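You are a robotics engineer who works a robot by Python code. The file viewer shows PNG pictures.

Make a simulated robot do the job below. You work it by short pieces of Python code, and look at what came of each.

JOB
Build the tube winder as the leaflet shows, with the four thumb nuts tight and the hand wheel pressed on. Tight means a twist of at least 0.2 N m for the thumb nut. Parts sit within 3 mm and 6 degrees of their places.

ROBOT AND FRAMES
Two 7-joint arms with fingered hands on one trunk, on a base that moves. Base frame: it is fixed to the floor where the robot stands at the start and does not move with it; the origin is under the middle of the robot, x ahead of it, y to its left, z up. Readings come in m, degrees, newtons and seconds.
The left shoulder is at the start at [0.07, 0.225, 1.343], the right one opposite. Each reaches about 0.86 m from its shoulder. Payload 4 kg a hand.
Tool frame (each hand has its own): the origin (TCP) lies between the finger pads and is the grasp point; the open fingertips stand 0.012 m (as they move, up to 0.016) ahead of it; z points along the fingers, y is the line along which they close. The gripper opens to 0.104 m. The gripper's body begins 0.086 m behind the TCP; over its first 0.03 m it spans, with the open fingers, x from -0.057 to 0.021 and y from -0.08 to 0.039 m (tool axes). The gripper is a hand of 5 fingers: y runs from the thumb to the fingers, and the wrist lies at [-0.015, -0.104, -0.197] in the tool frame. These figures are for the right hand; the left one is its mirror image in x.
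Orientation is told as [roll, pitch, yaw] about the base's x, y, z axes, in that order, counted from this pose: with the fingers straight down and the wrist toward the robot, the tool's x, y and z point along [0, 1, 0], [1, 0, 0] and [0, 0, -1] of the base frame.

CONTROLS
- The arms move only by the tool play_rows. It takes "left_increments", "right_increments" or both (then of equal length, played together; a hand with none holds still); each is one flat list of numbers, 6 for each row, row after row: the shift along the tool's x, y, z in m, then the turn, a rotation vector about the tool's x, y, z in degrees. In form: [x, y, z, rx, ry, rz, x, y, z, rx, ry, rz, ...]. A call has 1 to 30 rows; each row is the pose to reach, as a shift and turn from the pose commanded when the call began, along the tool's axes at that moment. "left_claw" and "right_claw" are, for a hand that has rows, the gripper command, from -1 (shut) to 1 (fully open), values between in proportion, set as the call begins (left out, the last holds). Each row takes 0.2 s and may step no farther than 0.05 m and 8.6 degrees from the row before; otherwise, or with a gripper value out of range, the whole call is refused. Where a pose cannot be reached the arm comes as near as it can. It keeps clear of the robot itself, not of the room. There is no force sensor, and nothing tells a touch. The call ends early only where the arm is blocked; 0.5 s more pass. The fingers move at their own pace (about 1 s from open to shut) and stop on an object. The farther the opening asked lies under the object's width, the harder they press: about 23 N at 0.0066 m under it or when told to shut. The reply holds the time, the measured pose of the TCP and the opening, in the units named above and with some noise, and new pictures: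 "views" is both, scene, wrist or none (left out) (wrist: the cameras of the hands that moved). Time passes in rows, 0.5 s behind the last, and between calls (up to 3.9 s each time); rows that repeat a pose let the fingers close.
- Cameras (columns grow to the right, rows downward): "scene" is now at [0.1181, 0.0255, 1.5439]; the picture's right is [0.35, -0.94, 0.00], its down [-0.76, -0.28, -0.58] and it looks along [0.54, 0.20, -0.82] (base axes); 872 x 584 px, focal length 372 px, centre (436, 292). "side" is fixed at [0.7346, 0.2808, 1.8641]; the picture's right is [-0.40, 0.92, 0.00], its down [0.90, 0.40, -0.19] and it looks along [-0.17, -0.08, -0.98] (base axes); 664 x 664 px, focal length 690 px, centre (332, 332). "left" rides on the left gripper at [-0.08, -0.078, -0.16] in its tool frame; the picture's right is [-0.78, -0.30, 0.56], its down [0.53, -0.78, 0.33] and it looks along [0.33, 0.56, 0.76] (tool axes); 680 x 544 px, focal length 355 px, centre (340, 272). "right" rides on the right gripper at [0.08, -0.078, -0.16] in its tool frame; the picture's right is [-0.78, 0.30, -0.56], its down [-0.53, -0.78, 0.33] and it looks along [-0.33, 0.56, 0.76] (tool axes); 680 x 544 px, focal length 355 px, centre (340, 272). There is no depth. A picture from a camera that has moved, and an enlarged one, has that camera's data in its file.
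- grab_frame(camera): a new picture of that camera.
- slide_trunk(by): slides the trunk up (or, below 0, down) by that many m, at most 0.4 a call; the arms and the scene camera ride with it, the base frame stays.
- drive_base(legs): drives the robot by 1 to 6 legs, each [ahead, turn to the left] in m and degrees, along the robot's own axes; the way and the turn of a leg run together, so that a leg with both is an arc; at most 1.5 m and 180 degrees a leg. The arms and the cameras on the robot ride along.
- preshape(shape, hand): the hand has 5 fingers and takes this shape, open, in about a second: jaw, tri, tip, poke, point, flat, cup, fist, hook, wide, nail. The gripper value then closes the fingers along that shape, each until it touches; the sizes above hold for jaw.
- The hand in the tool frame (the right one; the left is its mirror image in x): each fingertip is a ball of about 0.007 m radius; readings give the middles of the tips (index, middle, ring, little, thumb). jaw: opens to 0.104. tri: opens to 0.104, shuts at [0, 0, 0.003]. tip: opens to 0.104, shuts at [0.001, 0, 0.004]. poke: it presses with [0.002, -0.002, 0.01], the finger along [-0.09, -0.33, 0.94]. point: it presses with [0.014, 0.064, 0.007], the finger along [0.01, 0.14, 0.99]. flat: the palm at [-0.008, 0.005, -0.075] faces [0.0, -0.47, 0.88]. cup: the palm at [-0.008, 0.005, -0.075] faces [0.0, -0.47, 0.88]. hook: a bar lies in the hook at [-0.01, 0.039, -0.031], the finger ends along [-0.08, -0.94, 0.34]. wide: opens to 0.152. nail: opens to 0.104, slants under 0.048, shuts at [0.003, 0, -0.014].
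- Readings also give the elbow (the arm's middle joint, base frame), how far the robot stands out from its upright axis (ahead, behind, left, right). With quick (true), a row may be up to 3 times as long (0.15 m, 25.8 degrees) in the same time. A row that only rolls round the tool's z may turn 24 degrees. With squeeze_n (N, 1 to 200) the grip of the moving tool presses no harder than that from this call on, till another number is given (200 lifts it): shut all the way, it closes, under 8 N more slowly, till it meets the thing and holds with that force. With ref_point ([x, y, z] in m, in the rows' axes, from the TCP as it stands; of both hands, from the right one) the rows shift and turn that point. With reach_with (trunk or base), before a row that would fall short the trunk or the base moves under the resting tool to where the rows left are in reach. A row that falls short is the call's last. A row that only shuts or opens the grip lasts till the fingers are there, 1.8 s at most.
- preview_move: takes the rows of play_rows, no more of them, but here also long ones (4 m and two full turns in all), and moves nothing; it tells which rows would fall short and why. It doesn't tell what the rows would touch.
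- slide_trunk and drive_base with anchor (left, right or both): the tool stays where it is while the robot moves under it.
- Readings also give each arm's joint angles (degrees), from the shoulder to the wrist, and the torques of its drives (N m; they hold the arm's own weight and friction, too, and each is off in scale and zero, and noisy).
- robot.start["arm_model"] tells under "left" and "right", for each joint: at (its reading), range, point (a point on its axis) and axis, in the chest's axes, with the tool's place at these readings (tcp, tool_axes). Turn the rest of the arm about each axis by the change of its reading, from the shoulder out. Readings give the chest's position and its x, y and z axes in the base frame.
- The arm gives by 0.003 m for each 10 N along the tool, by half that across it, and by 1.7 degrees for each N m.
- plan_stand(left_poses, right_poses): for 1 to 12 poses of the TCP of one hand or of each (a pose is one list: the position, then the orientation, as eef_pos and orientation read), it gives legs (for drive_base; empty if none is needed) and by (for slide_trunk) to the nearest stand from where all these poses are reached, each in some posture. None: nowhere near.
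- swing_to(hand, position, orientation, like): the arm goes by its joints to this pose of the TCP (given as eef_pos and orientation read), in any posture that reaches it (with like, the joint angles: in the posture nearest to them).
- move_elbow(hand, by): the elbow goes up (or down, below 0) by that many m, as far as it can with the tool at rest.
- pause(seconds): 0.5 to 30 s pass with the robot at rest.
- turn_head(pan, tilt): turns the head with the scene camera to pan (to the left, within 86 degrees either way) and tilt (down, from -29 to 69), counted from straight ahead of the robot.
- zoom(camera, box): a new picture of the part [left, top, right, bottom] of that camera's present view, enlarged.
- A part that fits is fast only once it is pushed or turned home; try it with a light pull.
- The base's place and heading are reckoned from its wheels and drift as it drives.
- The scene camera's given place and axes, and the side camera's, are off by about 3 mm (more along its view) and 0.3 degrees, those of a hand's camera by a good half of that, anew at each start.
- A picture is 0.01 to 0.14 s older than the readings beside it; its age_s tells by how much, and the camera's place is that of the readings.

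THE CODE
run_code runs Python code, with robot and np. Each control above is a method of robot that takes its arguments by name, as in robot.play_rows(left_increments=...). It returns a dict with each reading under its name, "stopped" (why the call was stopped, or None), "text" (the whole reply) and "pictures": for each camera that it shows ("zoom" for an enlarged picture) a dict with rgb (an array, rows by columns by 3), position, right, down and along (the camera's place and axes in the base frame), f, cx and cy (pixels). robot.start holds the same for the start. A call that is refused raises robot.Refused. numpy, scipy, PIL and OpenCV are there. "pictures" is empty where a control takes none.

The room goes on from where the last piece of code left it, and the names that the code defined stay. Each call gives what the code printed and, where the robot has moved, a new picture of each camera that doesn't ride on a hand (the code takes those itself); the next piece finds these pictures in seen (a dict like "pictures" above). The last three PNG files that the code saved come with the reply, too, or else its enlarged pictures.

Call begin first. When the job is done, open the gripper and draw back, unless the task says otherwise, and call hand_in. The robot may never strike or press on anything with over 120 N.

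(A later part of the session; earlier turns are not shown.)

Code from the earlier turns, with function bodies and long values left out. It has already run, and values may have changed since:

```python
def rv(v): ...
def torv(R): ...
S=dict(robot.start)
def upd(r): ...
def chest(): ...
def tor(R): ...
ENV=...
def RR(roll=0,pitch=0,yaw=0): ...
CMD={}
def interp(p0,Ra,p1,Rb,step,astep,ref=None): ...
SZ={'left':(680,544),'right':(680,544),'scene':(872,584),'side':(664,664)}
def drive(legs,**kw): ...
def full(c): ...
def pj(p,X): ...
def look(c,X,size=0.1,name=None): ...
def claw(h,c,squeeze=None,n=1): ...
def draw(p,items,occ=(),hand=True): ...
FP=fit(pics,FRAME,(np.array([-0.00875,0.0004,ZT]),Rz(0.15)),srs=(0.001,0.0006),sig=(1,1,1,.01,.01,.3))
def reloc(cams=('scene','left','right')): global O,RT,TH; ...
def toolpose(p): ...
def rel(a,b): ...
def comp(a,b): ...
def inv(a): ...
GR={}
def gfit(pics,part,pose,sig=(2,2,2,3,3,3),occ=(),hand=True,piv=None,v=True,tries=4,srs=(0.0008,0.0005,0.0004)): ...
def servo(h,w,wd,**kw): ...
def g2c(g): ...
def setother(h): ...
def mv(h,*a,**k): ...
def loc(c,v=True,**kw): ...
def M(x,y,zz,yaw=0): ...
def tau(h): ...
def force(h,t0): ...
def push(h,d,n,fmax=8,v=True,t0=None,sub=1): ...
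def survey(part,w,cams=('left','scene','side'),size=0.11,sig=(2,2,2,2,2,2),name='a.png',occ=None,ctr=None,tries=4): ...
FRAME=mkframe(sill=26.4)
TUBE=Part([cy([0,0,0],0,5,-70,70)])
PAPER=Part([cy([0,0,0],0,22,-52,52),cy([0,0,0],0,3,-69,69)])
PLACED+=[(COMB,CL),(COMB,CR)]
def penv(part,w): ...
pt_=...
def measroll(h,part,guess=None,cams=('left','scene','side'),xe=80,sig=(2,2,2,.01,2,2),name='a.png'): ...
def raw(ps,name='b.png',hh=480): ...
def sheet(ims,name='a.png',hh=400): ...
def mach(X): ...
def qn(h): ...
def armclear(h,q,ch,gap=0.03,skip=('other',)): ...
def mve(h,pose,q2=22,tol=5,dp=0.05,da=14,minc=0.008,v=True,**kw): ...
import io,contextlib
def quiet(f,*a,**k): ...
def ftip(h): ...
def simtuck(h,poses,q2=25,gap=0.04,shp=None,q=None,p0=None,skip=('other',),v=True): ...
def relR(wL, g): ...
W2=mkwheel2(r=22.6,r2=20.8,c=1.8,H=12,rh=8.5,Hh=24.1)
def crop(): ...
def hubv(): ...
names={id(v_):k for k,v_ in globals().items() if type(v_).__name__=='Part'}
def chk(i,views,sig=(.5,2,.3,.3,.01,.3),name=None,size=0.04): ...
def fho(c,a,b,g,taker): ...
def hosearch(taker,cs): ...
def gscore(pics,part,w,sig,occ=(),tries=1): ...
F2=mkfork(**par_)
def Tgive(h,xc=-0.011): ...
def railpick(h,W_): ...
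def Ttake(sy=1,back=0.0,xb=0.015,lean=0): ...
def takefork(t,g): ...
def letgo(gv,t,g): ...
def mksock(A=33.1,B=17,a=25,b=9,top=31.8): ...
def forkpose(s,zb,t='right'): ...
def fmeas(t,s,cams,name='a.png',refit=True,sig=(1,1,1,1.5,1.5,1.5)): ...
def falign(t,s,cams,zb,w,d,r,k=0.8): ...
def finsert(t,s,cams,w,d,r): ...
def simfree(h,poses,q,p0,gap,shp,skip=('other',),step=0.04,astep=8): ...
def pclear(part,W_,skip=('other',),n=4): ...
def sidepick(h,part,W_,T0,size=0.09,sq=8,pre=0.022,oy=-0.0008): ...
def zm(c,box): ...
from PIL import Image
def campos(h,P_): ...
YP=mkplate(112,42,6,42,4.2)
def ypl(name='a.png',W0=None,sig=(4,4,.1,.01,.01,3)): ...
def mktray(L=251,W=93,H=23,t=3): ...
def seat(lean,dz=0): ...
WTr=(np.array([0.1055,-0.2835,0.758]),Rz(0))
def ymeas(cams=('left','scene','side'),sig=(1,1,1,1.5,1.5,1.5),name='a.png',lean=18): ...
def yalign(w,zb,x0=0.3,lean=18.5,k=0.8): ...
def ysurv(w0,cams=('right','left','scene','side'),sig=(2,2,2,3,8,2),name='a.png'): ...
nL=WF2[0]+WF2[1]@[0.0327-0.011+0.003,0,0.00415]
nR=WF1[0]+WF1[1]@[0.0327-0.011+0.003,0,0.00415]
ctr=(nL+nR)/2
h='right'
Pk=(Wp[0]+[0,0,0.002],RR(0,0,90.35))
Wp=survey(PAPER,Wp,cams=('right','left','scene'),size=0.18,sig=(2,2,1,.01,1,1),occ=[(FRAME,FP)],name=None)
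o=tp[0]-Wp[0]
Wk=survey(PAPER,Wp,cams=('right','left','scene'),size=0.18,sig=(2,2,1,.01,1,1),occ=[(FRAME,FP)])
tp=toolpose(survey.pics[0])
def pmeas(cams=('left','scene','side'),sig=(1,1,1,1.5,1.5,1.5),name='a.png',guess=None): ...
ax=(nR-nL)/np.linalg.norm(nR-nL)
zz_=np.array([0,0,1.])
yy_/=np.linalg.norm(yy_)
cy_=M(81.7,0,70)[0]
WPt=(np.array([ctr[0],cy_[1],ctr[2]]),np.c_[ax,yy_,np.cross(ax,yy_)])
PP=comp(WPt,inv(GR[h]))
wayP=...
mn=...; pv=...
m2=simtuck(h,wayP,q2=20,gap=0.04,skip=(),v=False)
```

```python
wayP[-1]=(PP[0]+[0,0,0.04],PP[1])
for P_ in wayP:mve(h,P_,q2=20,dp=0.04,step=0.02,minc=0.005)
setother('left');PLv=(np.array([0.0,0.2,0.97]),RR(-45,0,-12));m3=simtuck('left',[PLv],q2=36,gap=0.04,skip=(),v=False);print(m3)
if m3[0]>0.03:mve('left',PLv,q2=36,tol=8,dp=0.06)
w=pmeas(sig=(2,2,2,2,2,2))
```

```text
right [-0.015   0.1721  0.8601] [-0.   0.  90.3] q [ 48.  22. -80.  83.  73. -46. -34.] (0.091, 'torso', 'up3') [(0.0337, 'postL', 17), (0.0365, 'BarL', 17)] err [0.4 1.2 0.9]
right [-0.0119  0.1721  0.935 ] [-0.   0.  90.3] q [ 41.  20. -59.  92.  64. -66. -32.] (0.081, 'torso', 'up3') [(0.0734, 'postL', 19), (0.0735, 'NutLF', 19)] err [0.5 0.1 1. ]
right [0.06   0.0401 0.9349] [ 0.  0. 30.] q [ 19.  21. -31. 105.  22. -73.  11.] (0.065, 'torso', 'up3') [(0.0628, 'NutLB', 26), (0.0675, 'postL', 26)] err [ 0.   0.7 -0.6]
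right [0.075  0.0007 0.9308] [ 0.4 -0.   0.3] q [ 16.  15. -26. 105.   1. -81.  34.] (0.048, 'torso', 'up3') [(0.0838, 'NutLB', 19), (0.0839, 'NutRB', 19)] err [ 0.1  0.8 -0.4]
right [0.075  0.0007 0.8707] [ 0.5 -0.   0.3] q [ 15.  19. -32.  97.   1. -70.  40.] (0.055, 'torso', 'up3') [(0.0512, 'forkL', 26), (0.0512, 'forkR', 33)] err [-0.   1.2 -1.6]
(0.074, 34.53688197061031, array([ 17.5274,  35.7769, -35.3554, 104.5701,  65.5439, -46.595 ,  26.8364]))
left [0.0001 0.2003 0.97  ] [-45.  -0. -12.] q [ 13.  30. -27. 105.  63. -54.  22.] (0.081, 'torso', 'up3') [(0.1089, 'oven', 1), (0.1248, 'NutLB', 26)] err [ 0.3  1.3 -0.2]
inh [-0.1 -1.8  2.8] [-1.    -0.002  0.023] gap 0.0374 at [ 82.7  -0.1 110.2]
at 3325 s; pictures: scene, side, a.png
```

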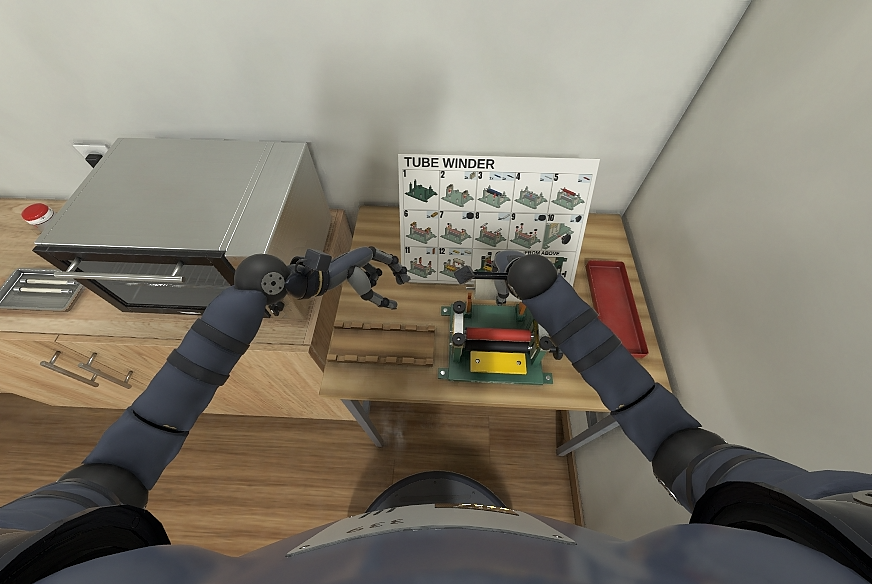

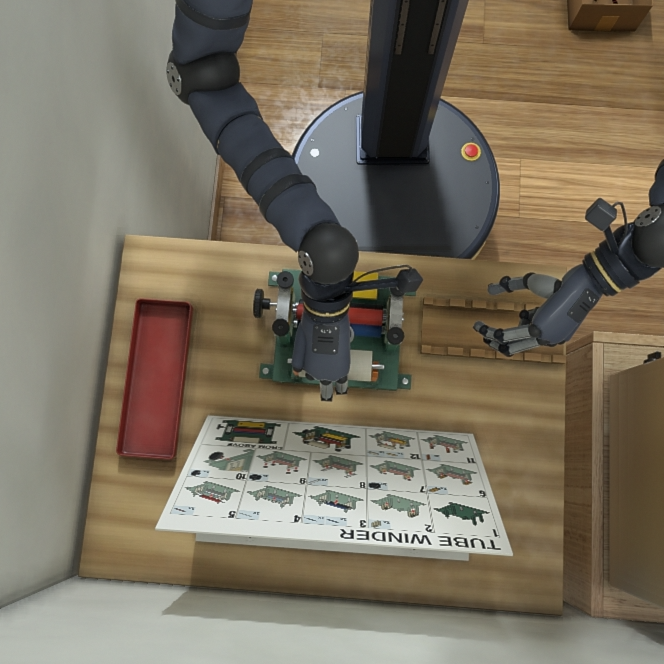

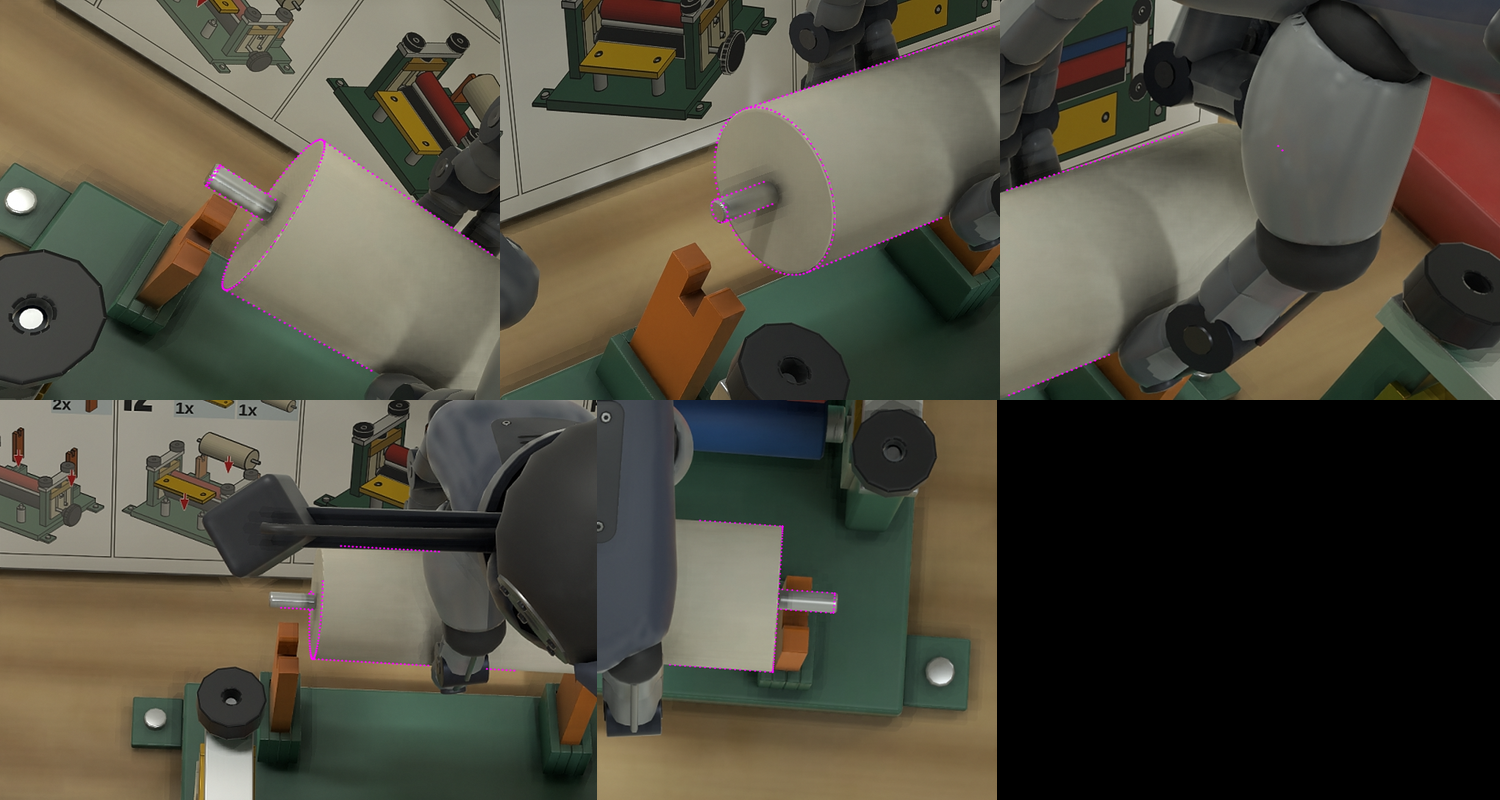

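```python
def pends(w):
    e=[(w[0]+w[1]@[sx*0.060,0,0]-n_)*1000 for sx,n_ in((-1,nL),(1,nR))];print('   L',e[0].round(2),'R',e[1].round(2),'y',mach(w[0])[1]);return np.array(e)
def palign(w,dz,k=0.8):
    a=w[1][:,0];dr=np.degrees(np.cross(a,ax));tg=WPt[0]+[0,0,dz/1000];p_=w[0]+np.r_[(tg-w[0])[:2]*k,(tg-w[0])[2]]
    servo('right',w,(p_,rv(dr*k*(np.abs(dr).max()>0.2))@w[1]),v=False,step=0.005);w=pmeas();pends(w);return w
pends(w)
w=palign(w,33);w=palign(w,18);w=palign(w,13.5)
```

```text
L [ 0.7  -0.2  41.91] R [ 1.22 -0.33 38.45] y -0.1
inh [-0.  -1.7  2.9] [-1.    -0.002  0.021] gap 0.0374 at [ 81.3  -0.6 102.8]
   L [-0.65 -0.72 32.94] R [-0.18 -0.92 32.49] y -0.6
inh [-0.  -1.6  3.3] [-1.    -0.002  0.023] gap 0.0374 at [81.3  0.4 87.2]
   L [-0.1   0.24 17.02] R [-0.64  0.03 17.23] y 0.4
inh [-0.  -1.7  3.2] [-1.    -0.003  0.022] gap 0.0374 at [81.7  0.2 83.9]
   L [-0.22  0.12 13.64] R [ 0.19 -0.09 14.11] y 0.2
at 3328 s; pictures: scene, side, a.png
```

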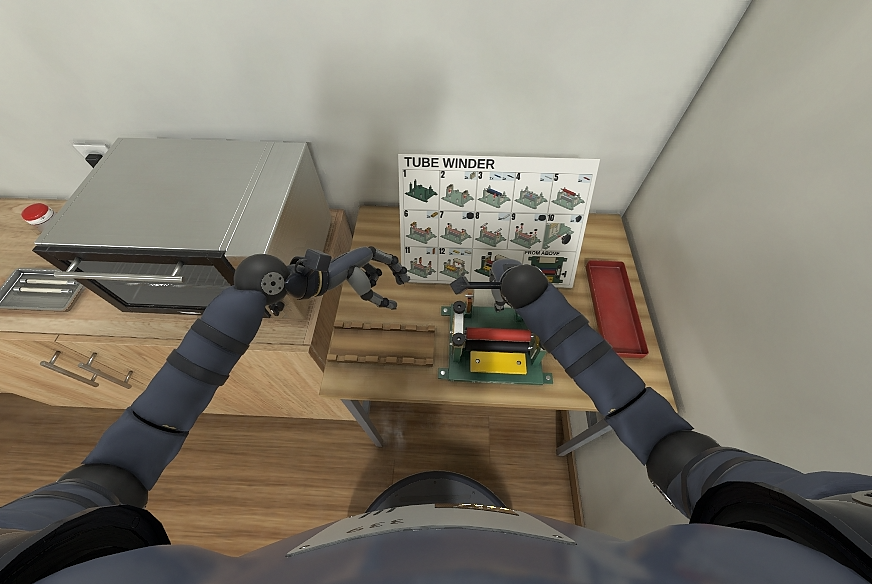

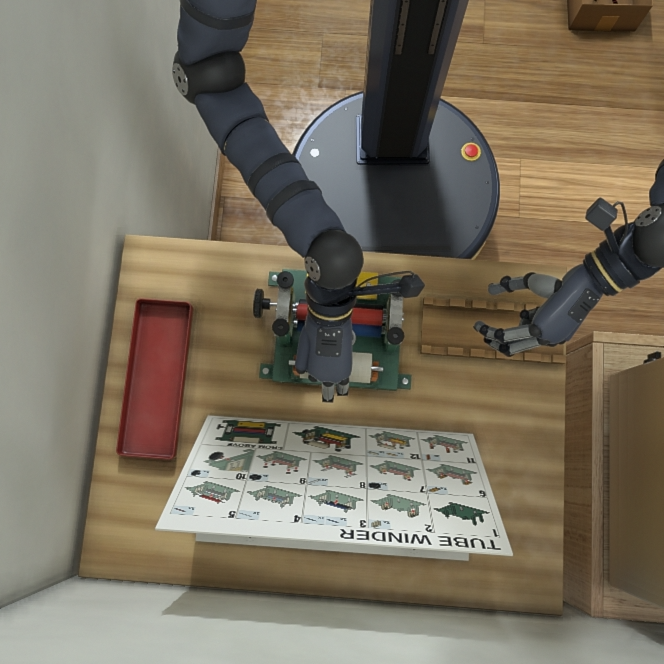

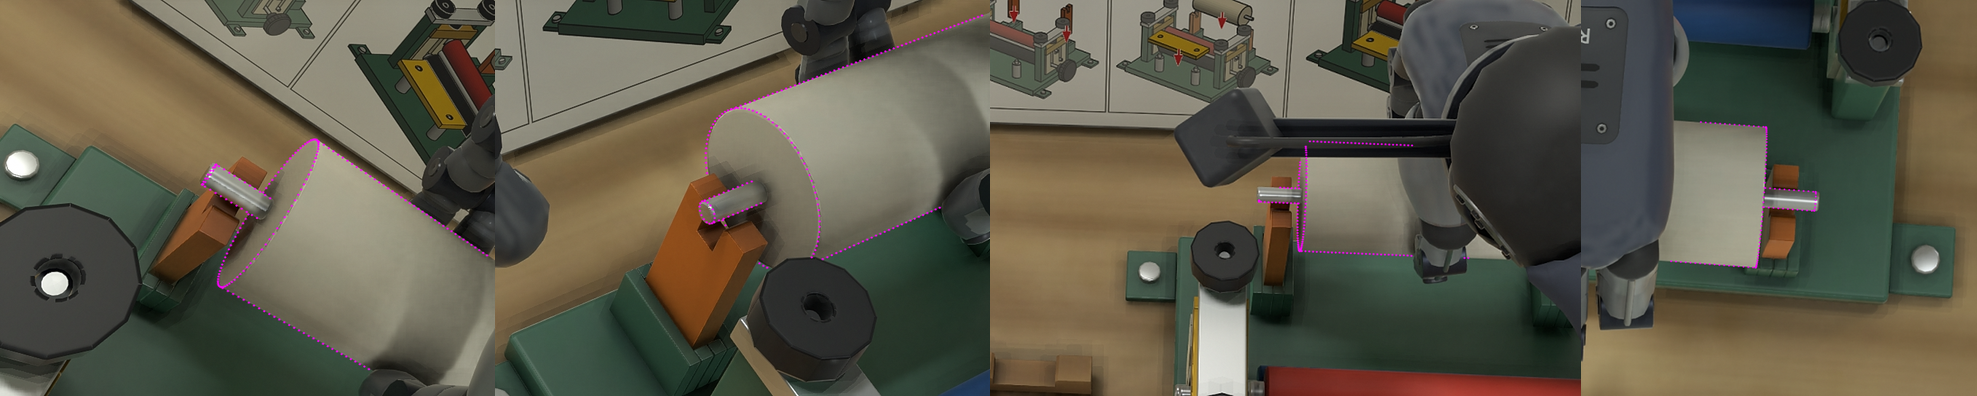

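```python
t0=tau(h);e=pends(w)
for i in range(14):
    m_=e.mean(0);z0=m_[2];dd=np.array([-m_[0]*0.5,-mach(w[0])[1]*0.5,-(1.6 if z0>6 or z0<2.5 else 2.0)])
    push(h,list(dd/1000),1,fmax=99,v=False);F=force(h,t0);w=pmeas();e=pends(w);print('     F',np.round(F,1))
    if (F[2]>3.5 and z0-e[:,2].mean()<0.7) or abs(e[0,2]-e[1,2])>2.5 or np.abs(F).max()>7:break
```

```text
L [-0.22  0.12 13.64] R [ 0.19 -0.09 14.11] y 0.2
inh [-0.  -1.9  2.7] [-1.    -0.001  0.024] gap 0.0374 at [81.6 -0.  82.8]
   L [-0.33 -0.13 12.75] R [ 0.18 -0.34 12.87] y -0.0
     F [-1.4 -1.7  1.1]
inh [-0.  -1.8  2.9] [-1.    -0.002  0.024] gap 0.0374 at [81.8  0.  81. ]
   L [-0.11 -0.1  10.88] R [ 0.31 -0.3  11.07] y 0.0
     F [-1.5 -1.8  1.2]
inh [-0.  -1.8  2.8] [-1.    -0.002  0.024] gap 0.0374 at [82.1  0.1 79.2]
   L [ 0.13 -0.04  9.13] R [ 0.59 -0.25  9.27] y 0.1
     F [-1.5 -1.8  1.1]
inh [ 0.  -1.9  2.7] [-1.    -0.016  0.018] gap 0.0378 at [81.2  0.1 77.9]
   L [ 0.09 -0.02  7.38] R [-1.17 -0.22  8.28] y 0.1
     F [-2.2 -2.4  1.1]
inh [-0.  -1.9  2.8] [-1.    -0.018  0.019] gap 0.0378 at [81.5  0.3 76.1]
   L [0.55 0.16 5.76] R [-0.91 -0.04  6.44] y 0.3
     F [-1.6 -1.9  1. ]
inh [ 0.  -1.9  2.8] [-1.    -0.019  0.02 ] gap 0.0378 at [81.7  0.4 74.5]
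   L [0.8  0.26 4.16] R [-0.78  0.06  4.7 ] y 0.4
     F [-1.8 -2.   1.2]
inh [ 0.1 -2.   2.7] [-1.    -0.021  0.016] gap 0.0378 at [81.8 -0.6 72.9]
   L [ 1.01 -0.7   2.31] R [-0.8  -0.89  3.37] y -0.6
     F [-1.5 -1.5  1.2]
inh [-0.4 -2.   2.8] [-1.    -0.005  0.018] gap 0.0378 at [82.1 -0.1 70.4]
   L [ 0.38 -0.21 -0.03] R [ 0.36 -0.42  0.83] y -0.1
     F [-2.2 -2.5  0.9]
inh [-0.4 -1.9  2.6] [-1.    -0.002  0.018] gap 0.0378 at [81.4 -0.6 70.3]
   L [-0.5  -0.72 -0.07] R [-0.04 -0.93  0.66] y -0.6
     F [-2.1 -1.8  3.7]
at 3332 s; pictures: scene, side, a.png
```

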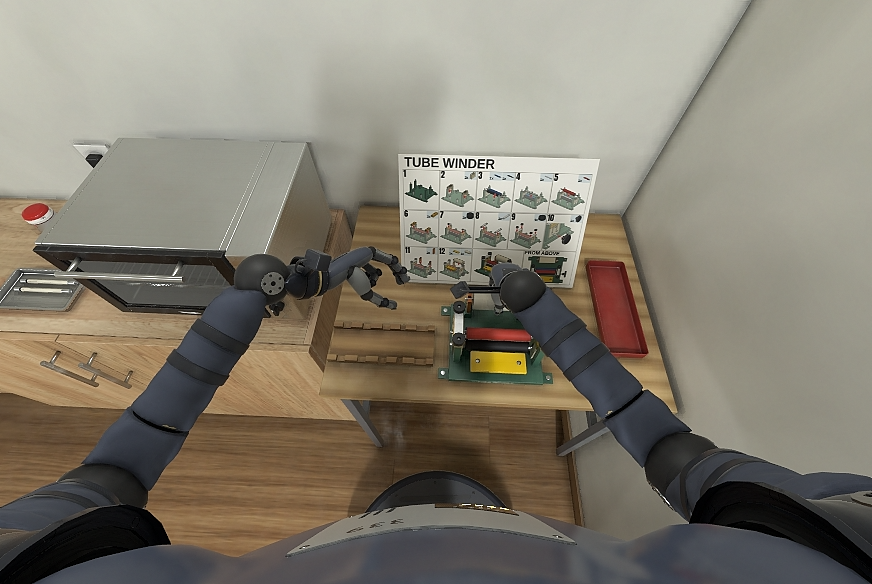

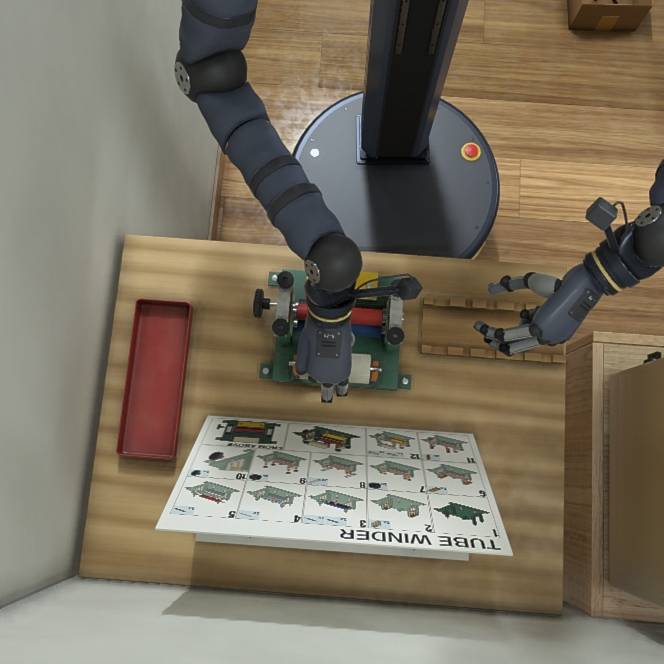

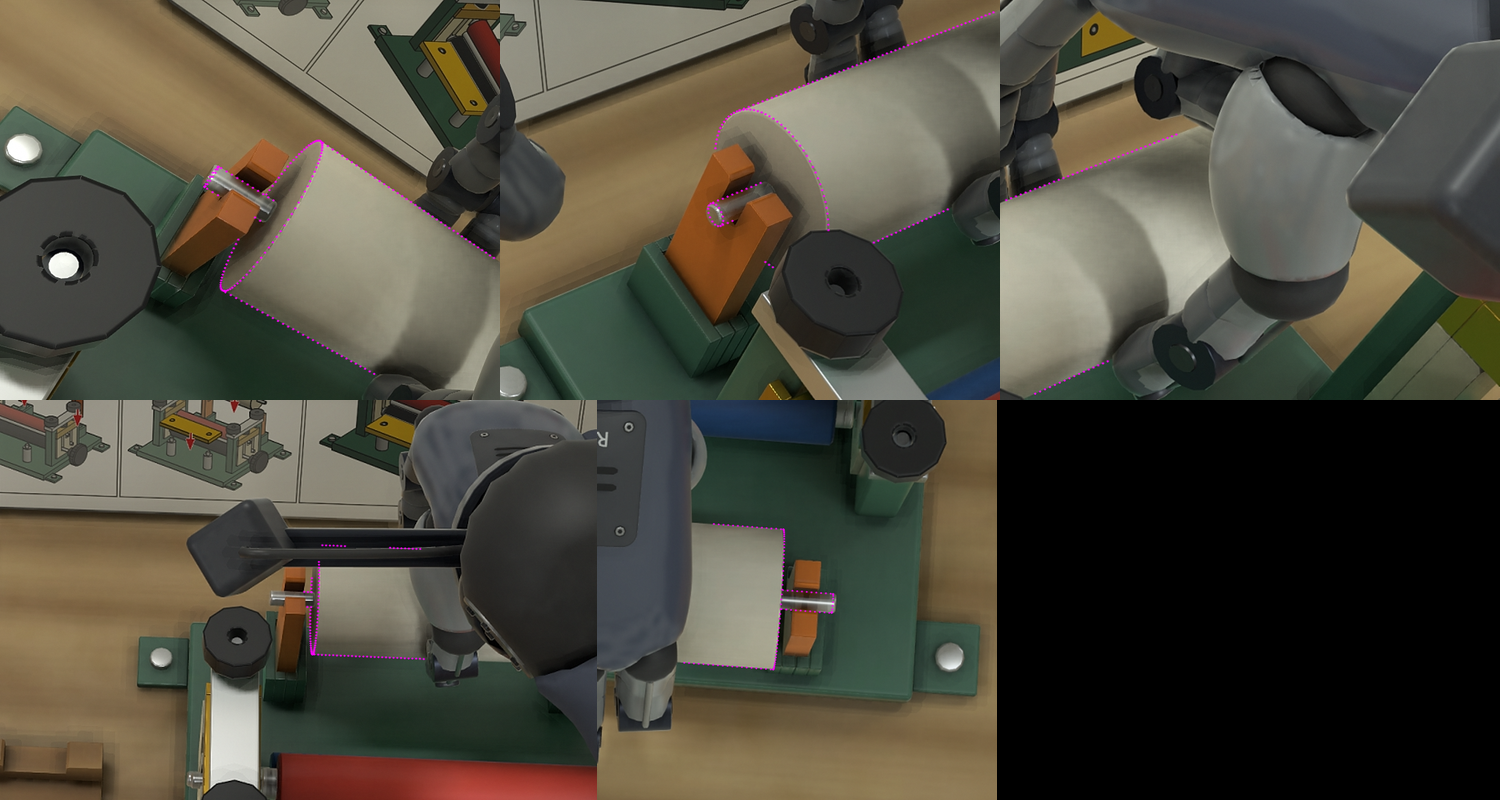

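```python
mv(h,d=[0,0.0004,0.0008],free=False,check=False,v=False)
print(claw(h,g2c(0.056),n=5),ftip(h))
mv(h,d=[0,0.0,0.015],free=False,check=False,v=False,step=0.005)
mv(h,d=[0,0.0,0.04],free=False,check=False,v=False,step=0.012)
ENV['paper']=penv(PAPER,w)
mve(h,(np.array([0.07,-0.15,0.96]),RR(0,0,40)),q2=20,dp=0.03,da=8)
for c_ in('left','right','scene','side'):loc(c_,v=False)
pics=[look(c_,M(82,s_*58,70)[0],0.09) for c_,s_ in(('left',1),('right',-1),('scene',1),('scene',-1),('side',1),('side',-1))]
occ=[(FRAME,FP)]+PLACED
WPF=gfit(pics,PAPER,w,sig=(1,1,1,1,.01,1),occ=occ,piv=(0,0,0));pends(WPF);print(mach(WPF[0]))
sheet([draw(p_,[(PAPER,WPF)],occ=occ) for p_ in pics],'a.png',400)
PLACED.append((PAPER,WPF))
```

```text
0.055 [[8.5, 33.6, 3.9], [-8.8, 35.2, 3.9], [-0.7, -35.9, 3.0]]
right [ 0.0702 -0.15    0.96  ] [-0. -0. 40.] q [ 12.  24.   5. 102.  45. -83. -32.] (0.072, 'rwall', 'up6') [(0.0939, 'NutRB', 26), (0.0982, 'postR', 26)] err [1.4 0.2 0.4]
gfit [ 73.    0.6 828.2] [ -0.     0.13 -89.64] scores [0.77, 0.77, 0.77, 0.77] final 0.76
   L [-0.49 -0.41 -0.13] R [ 0.3  -0.61  0.37] y -0.3
[81.6 -0.3 70.2]
at 3346 s; pictures: scene, side, a.png
```

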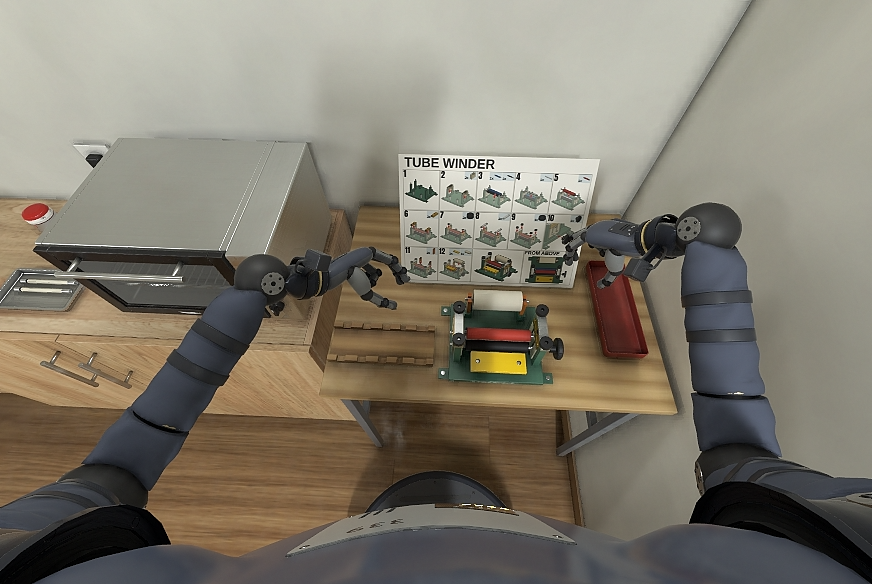

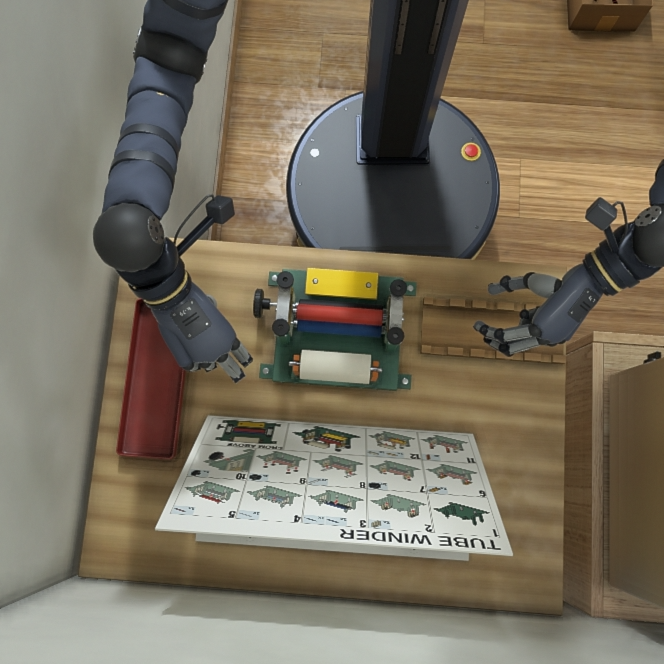

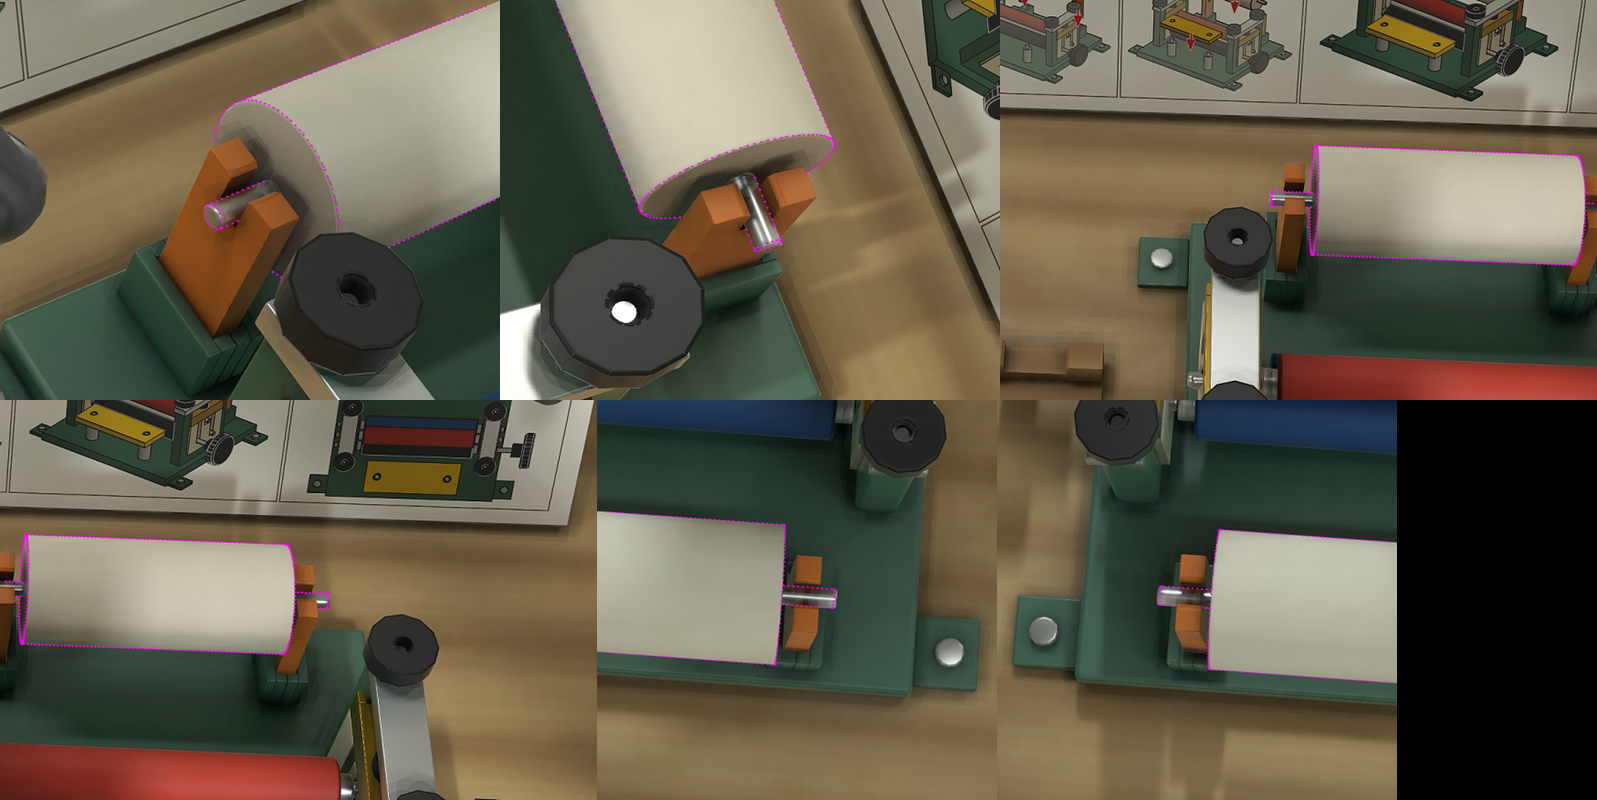

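```python
names[id(F2)]='FORK';names[id(YP)]='YPLATE';names[id(PAPER)]='PAPER'
for c_ in('left','right','scene','side'):loc(c_,v=False)
fulls={c_:full(c_) for c_ in('left','right','scene','side')}
def inview(c_,X):
    u_,v_=pj(fulls[c_],X);return 20<u_<SZ[c_][0]-20 and 20<v_<SZ[c_][1]-20
RES=[]
for i,(part,W_) in enumerate(PLACED):
    if part is TUBE:continue
    c0=W_[0]+W_[1]@part.X.mean(0);sz=max(0.05,1.25*np.linalg.norm(part.X.max(0)-part.X.min(0)))
    pics=[look(c_,c0,min(sz,0.22)) for c_ in fulls if inview(c_,c0)];occ=[(FRAME,FP)]+[q_ for k,q_ in enumerate(PLACED) if k!=i]
    buf=io.StringIO()
    with contextlib.redirect_stdout(buf):w_=gfit(pics,part,W_,sig=(1,1,1,1,1,1),occ=occ,tries=3)
    RES.append((i,w_));print(i,names.get(id(part)),'at',mach(c0+w_[0]-W_[0]),'moved mm',((w_[0]-W_[0])*1000).round(1),'deg',torv(w_[1]@W_[1].T).round(1),'score',buf.getvalue().split('final')[-1].strip(),len(pics))
c0=M(10,-10,60)[0]
raw([look('scene',c0,0.3),look('side',c0,0.3)],'a.png',640)
raw([look('left',c0,0.25),look('right',M(-10,-70,60)[0],0.2)],'b.png',600)
```

```text
0 COMB at [-0.4 84.7 52.7] moved mm [0.4 0.2 0.3] deg [0.3 0.4 0.1] score 0.72 4
1 COMB at [ -0.3 -84.   52.9] moved mm [ 0.4 -0.1  1. ] deg [0. 0. 0.] score 0.71 4
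2 BLACK at [-14.4  -0.8  41.2] moved mm [-0.1 -0.   0.1] deg [-0.   0.1  0.1] score 0.68 4
3 ROLL at [13.6  1.  41. ] moved mm [ 0.6 -0.1 -0.3] deg [-0.1  0.1  0. ] score 0.72 4
5 ROLL at [ 0.2  0.  67.6] moved mm [ 1.4 -0.5 -0.2] deg [ 0.1 -0.1  0. ] score 0.75 4
6 CAP at [-0.  83.9 81.3] moved mm [0.6 0.2 0.4] deg [ 0.6 -0.   0.2] score 0.78 4
7 CAP at [ -0.4 -84.1  80.8] moved mm [0.3 0.1 0.8] deg [-0.6  0.1  0.5] score 0.75 4
8 SPACER at [ 0.1 83.1 91.6] moved mm [ 0.5  0.3 -0.2] deg [-0.2 -0.3  0. ] score 0.79 4
9 SPACER at [  0.  -84.5  91.4] moved mm [0.2 0.1 0.6] deg [ 1.1 -0.3 -0.1] score 0.78 4
10 BAR at [ -0.4  83.7 100.5] moved mm [-0.4  0.3  0.7] deg [0.1 0.6 0.6] score 0.85 4
11 BAR at [  0.5 -84.8  99.9] moved mm [ 0.5 -0.3  1.8] deg [ 0.2 -0.1 -0.4] score 0.79 4
12 NUT at [ 35.8 -84.1 110.7] moved mm [-0.1 -0.   0.2] deg [-0.2 -0.2  0. ] score 0.68 4
13 NUT at [-36.1 -84.  110.7] moved mm [-0.1 -0.   0.1] deg [ 0.3 -0.3  0.1] score 0.71 4
14 NUT at [-36.3  83.8 111.3] moved mm [-0.3 -0.2  0.4] deg [0.  0.5 0.4] score 0.71 3
15 NUT at [ 35.6  83.9 111.1] moved mm [-0.4 -0.1  0.3] deg [ 0.3  0.7 -0.1] score 0.73 4
16 W2 at [ -14.6 -126.9   41.5] moved mm [0.  0.  0.8] deg [0.4 0.3 0.4] score 0.61 4
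17 FORK at [ 81.6 -59.3  48.7] moved mm [ 0.2  0.2 -0.1] deg [-0.3 -0.3  0.7] score 0.66 4
18 FORK at [81.7 59.9 49.1] moved mm [-0.3 -0.2 -0.4] deg [ 0.3  0.1 -0.1] score 0.71 4
19 YPLATE at [-54.1  -0.2  49. ] moved mm [-0.   0.1 -0.1] deg [-0.3 -0.3 -0. ] score 0.85 3
20 PAPER at [81.6 -0.3 70.1] moved mm [ 0.   0.  -0.1] deg [0.1 0.1 0. ] score 0.78 4
at 3346 s; pictures: a.png, b.png
```

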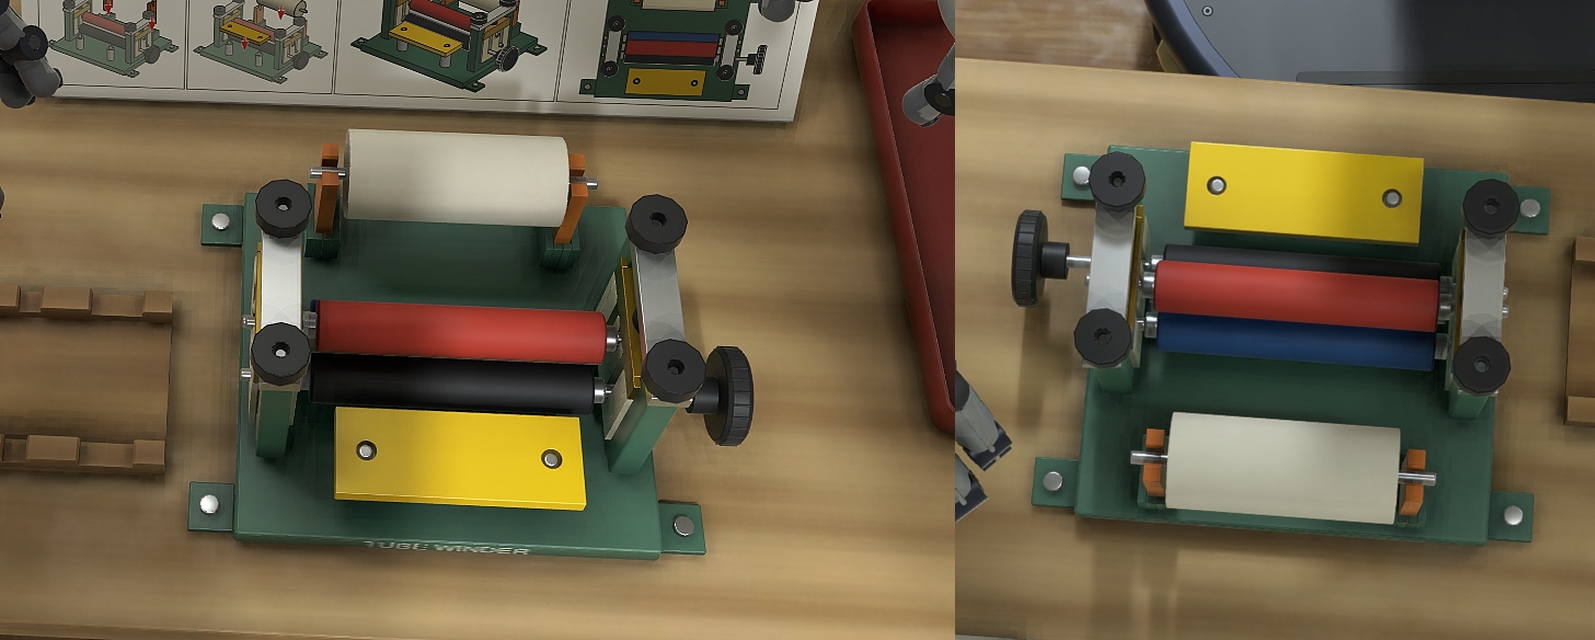

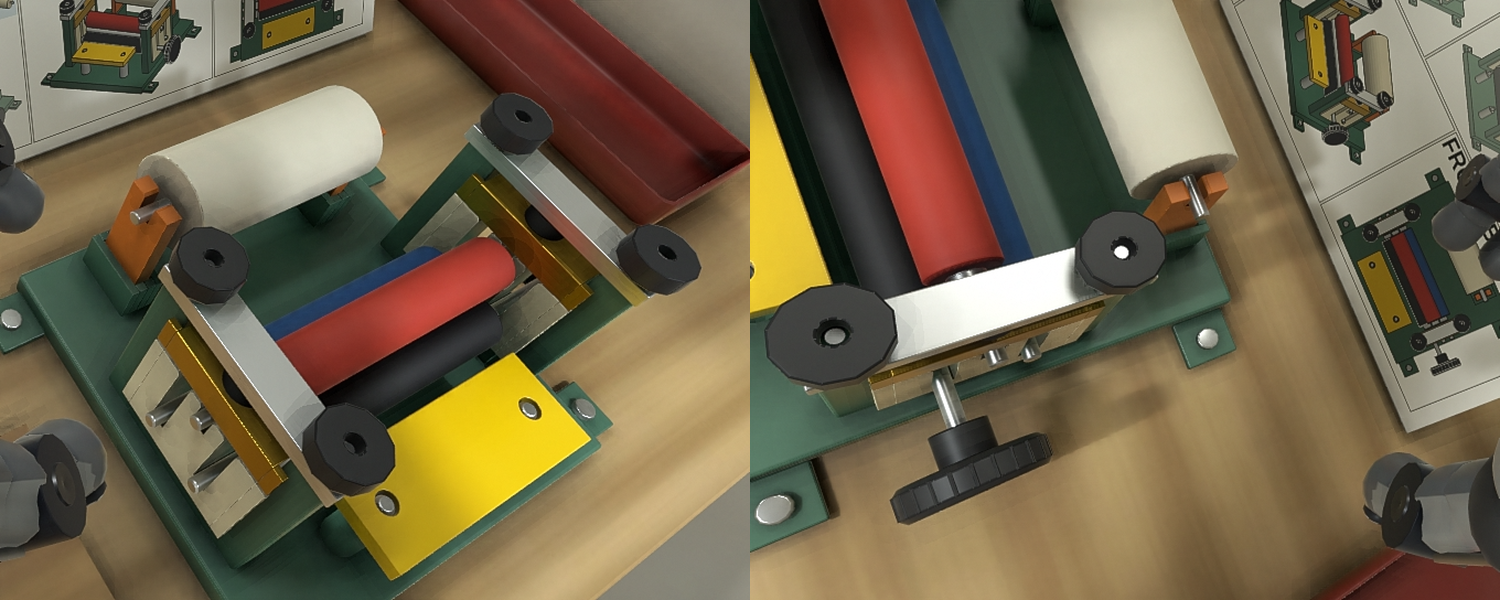

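```python
mve(h,(np.array([0.03,-0.16,1.03]),RR(0,0,25)),q2=20,dp=0.03,da=8)
pz=robot.zoom(camera='scene',box=[514,246,574,286])['pictures']['zoom'];Image.fromarray(pz['rgb']).save('a.png');print(pz['rgb'].shape)
print(W2.X.min(0),W2.X.max(0),[mach(RES[15][1][0]+RES[15][1][1]@x_) for x_ in([0,0,W2.X[:,2].min()],[0,0,W2.X[:,2].max()])])
```

```text
right [ 0.03   -0.16    1.0299] [-0. -0. 25.] q [  8.  24.  11. 120.  38. -94. -12.] (0.071, 'rwall', 'up6') [(0.1205, 'rwall', 0), (0.1512, 'NutRB', 26)] err [ 0.2  0.  -0.7]
(584, 872, 3)
[-0.0226 -0.0226  0.    ] [0.0226 0.0226 0.0241] [array([ -14.6, -135.1,   41.5]), array([ -14.7, -111. ,   41.8])]
at 3349 s; pictures: scene, side, a.png
```

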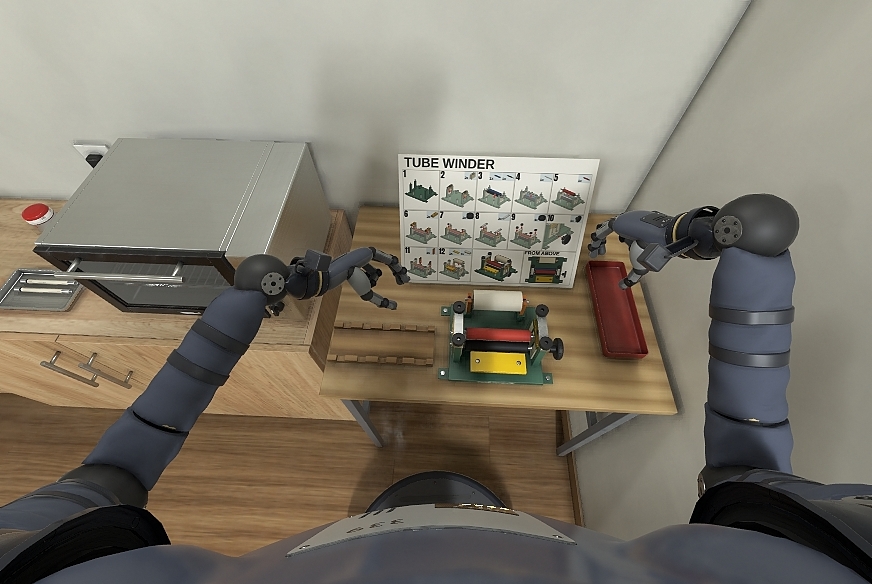

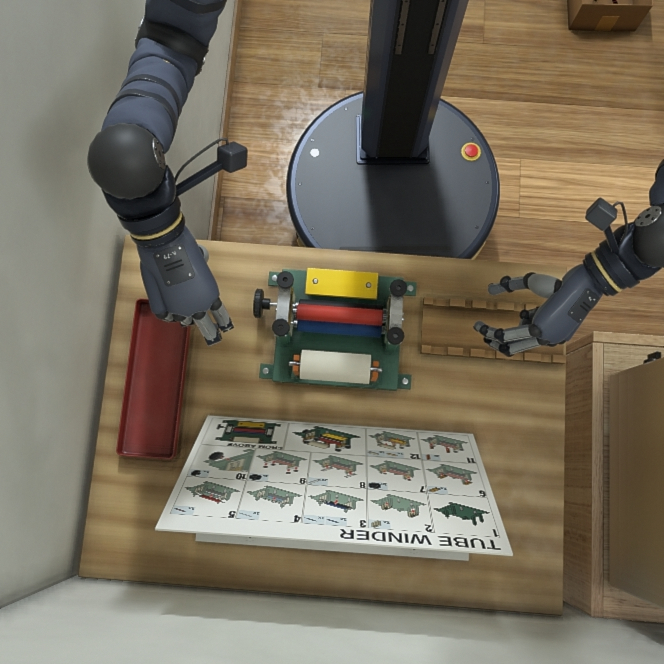

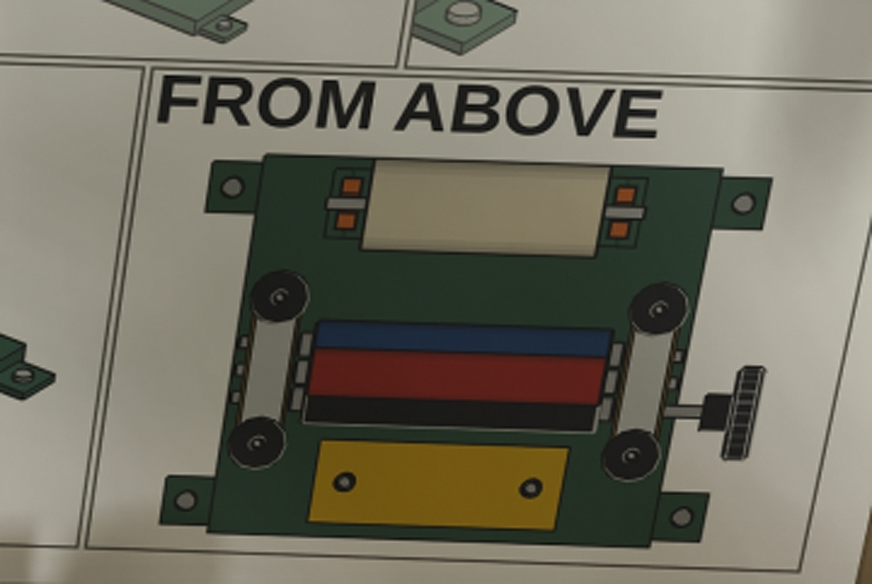

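```python
import cv2
Hl=cv2.getPerspectiveTransform(np.float32([[279,297],[659,309],[257,443],[631,456]]),np.float32([[36,84],[36,-84],[-36,84],[-36,-84]]))
def lm(u_,v_):return cv2.perspectiveTransform(np.float32([[[u_,v_]]]),Hl)[0,0].round(1)
for n_,p_ in(('hub face',(701,412)),('wheel outer',(757,414)),('pinL',(344,482)),('pinR',(531,489)),('shaftL',(326,204)),('shaftR',(645,213)),('red L',(311,372)),('red R',(604,381))):print(n_,lm(*p_))
```

```text
hub face [ -13.2 -111.1]
wheel outer [ -13.3 -135.8]
pinL [-54.   42.1]
pinR [-54.1 -42.3]
shaftL [81.2 69.5]
shaftR [ 81.4 -70.1]
red L [-0.  64.7]
red R [  0.3 -65.9]
at 3349 s; pictures: none, as the robot has not moved
```

```python
setother('left');PLe=(np.array([-0.03,0.28,1.06]),RR(-45,0,-12));m3=simtuck('left',[PLe],q2=36,gap=0.104,skip=(),v=False);print(m3[0])
if m3[0]>0.03:mve('left',PLe,q2=36,tol=8,dp=0.06)
print(claw('left',1,squeeze=200,n=5),claw('right',1,squeeze=200,n=5))
print(armclear('right',qn('right'),chest(),0.104),armclear('left',qn('left'),chest(),0.104))
drive([[-0.15,0]])
upd(robot.pause(seconds=8));reloc(('scene',));loc('side',v=False)
print(armclear('right',qn('right'),chest(),0.104),S['left_finger_gap'],S['right_finger_gap'])
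c0=M(10,-10,60)[0]
pics=[look('scene',c0,0.3),look('side',c0,0.3)];raw(pics,'a.png',640)
pt_=[look('side',np.array([0.105,-0.2835,0.78]),0.32),look('scene',np.array([0.105,-0.2835,0.78]),0.3)]
sheet([draw(p_,[(mktray(H=25),WTr)]) for p_ in pt_]+[draw(pics[1],[PLACED[19],PLACED[20],PLACED[16]])],'b.png',450)
```

```text
0.092
left [-0.0301  0.2799  1.06  ] [-45.   0. -12.] q [ 11.  44. -15. 117.  77. -61.  26.] (0.114, 'torso', 'up3') [(0.1094, 'oven', 13), (0.2462, 'NutLB', 33)] err [-0.9 -0.4  0.3]
0.1011 0.0939
(0.071, 'rwall', 'up6') (0.114, 'torso', 'up3')
t 3364.0 chest [-0.6248  0.089   1.334 ] head 5.19 stopped None
left [-0.1847  0.2671  1.0608] [-45.    0.3 -12.1] gap 0.1011 tri q [11.0, 43.7, -14.8, 116.6, 76.6, -61.0, 26.1] elb [-0.531  0.548  1.101]
right [-0.1213 -0.1717  1.0289] [-0.1 -0.2 25.3] gap 0.0939 tri q [8.5, 23.8, 11.0, 119.8, 38.1, -93.8, -12.6] elb [-0.46  -0.259  1.042]
drive stopped: None
Traceback (most recent call last):
  File "code518", line 6, in <module>
    upd(robot.pause(seconds=8));reloc(('scene',));loc('side',v=False)
                                ~~~~~^^^^^^^^^^^^
TypeError: can't multiply sequence by non-int of type 'numpy.float64'
at 3372 s; pictures: scene, side, 12292_zoom.png, 12293_zoom.png, 12294_zoom.png
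```

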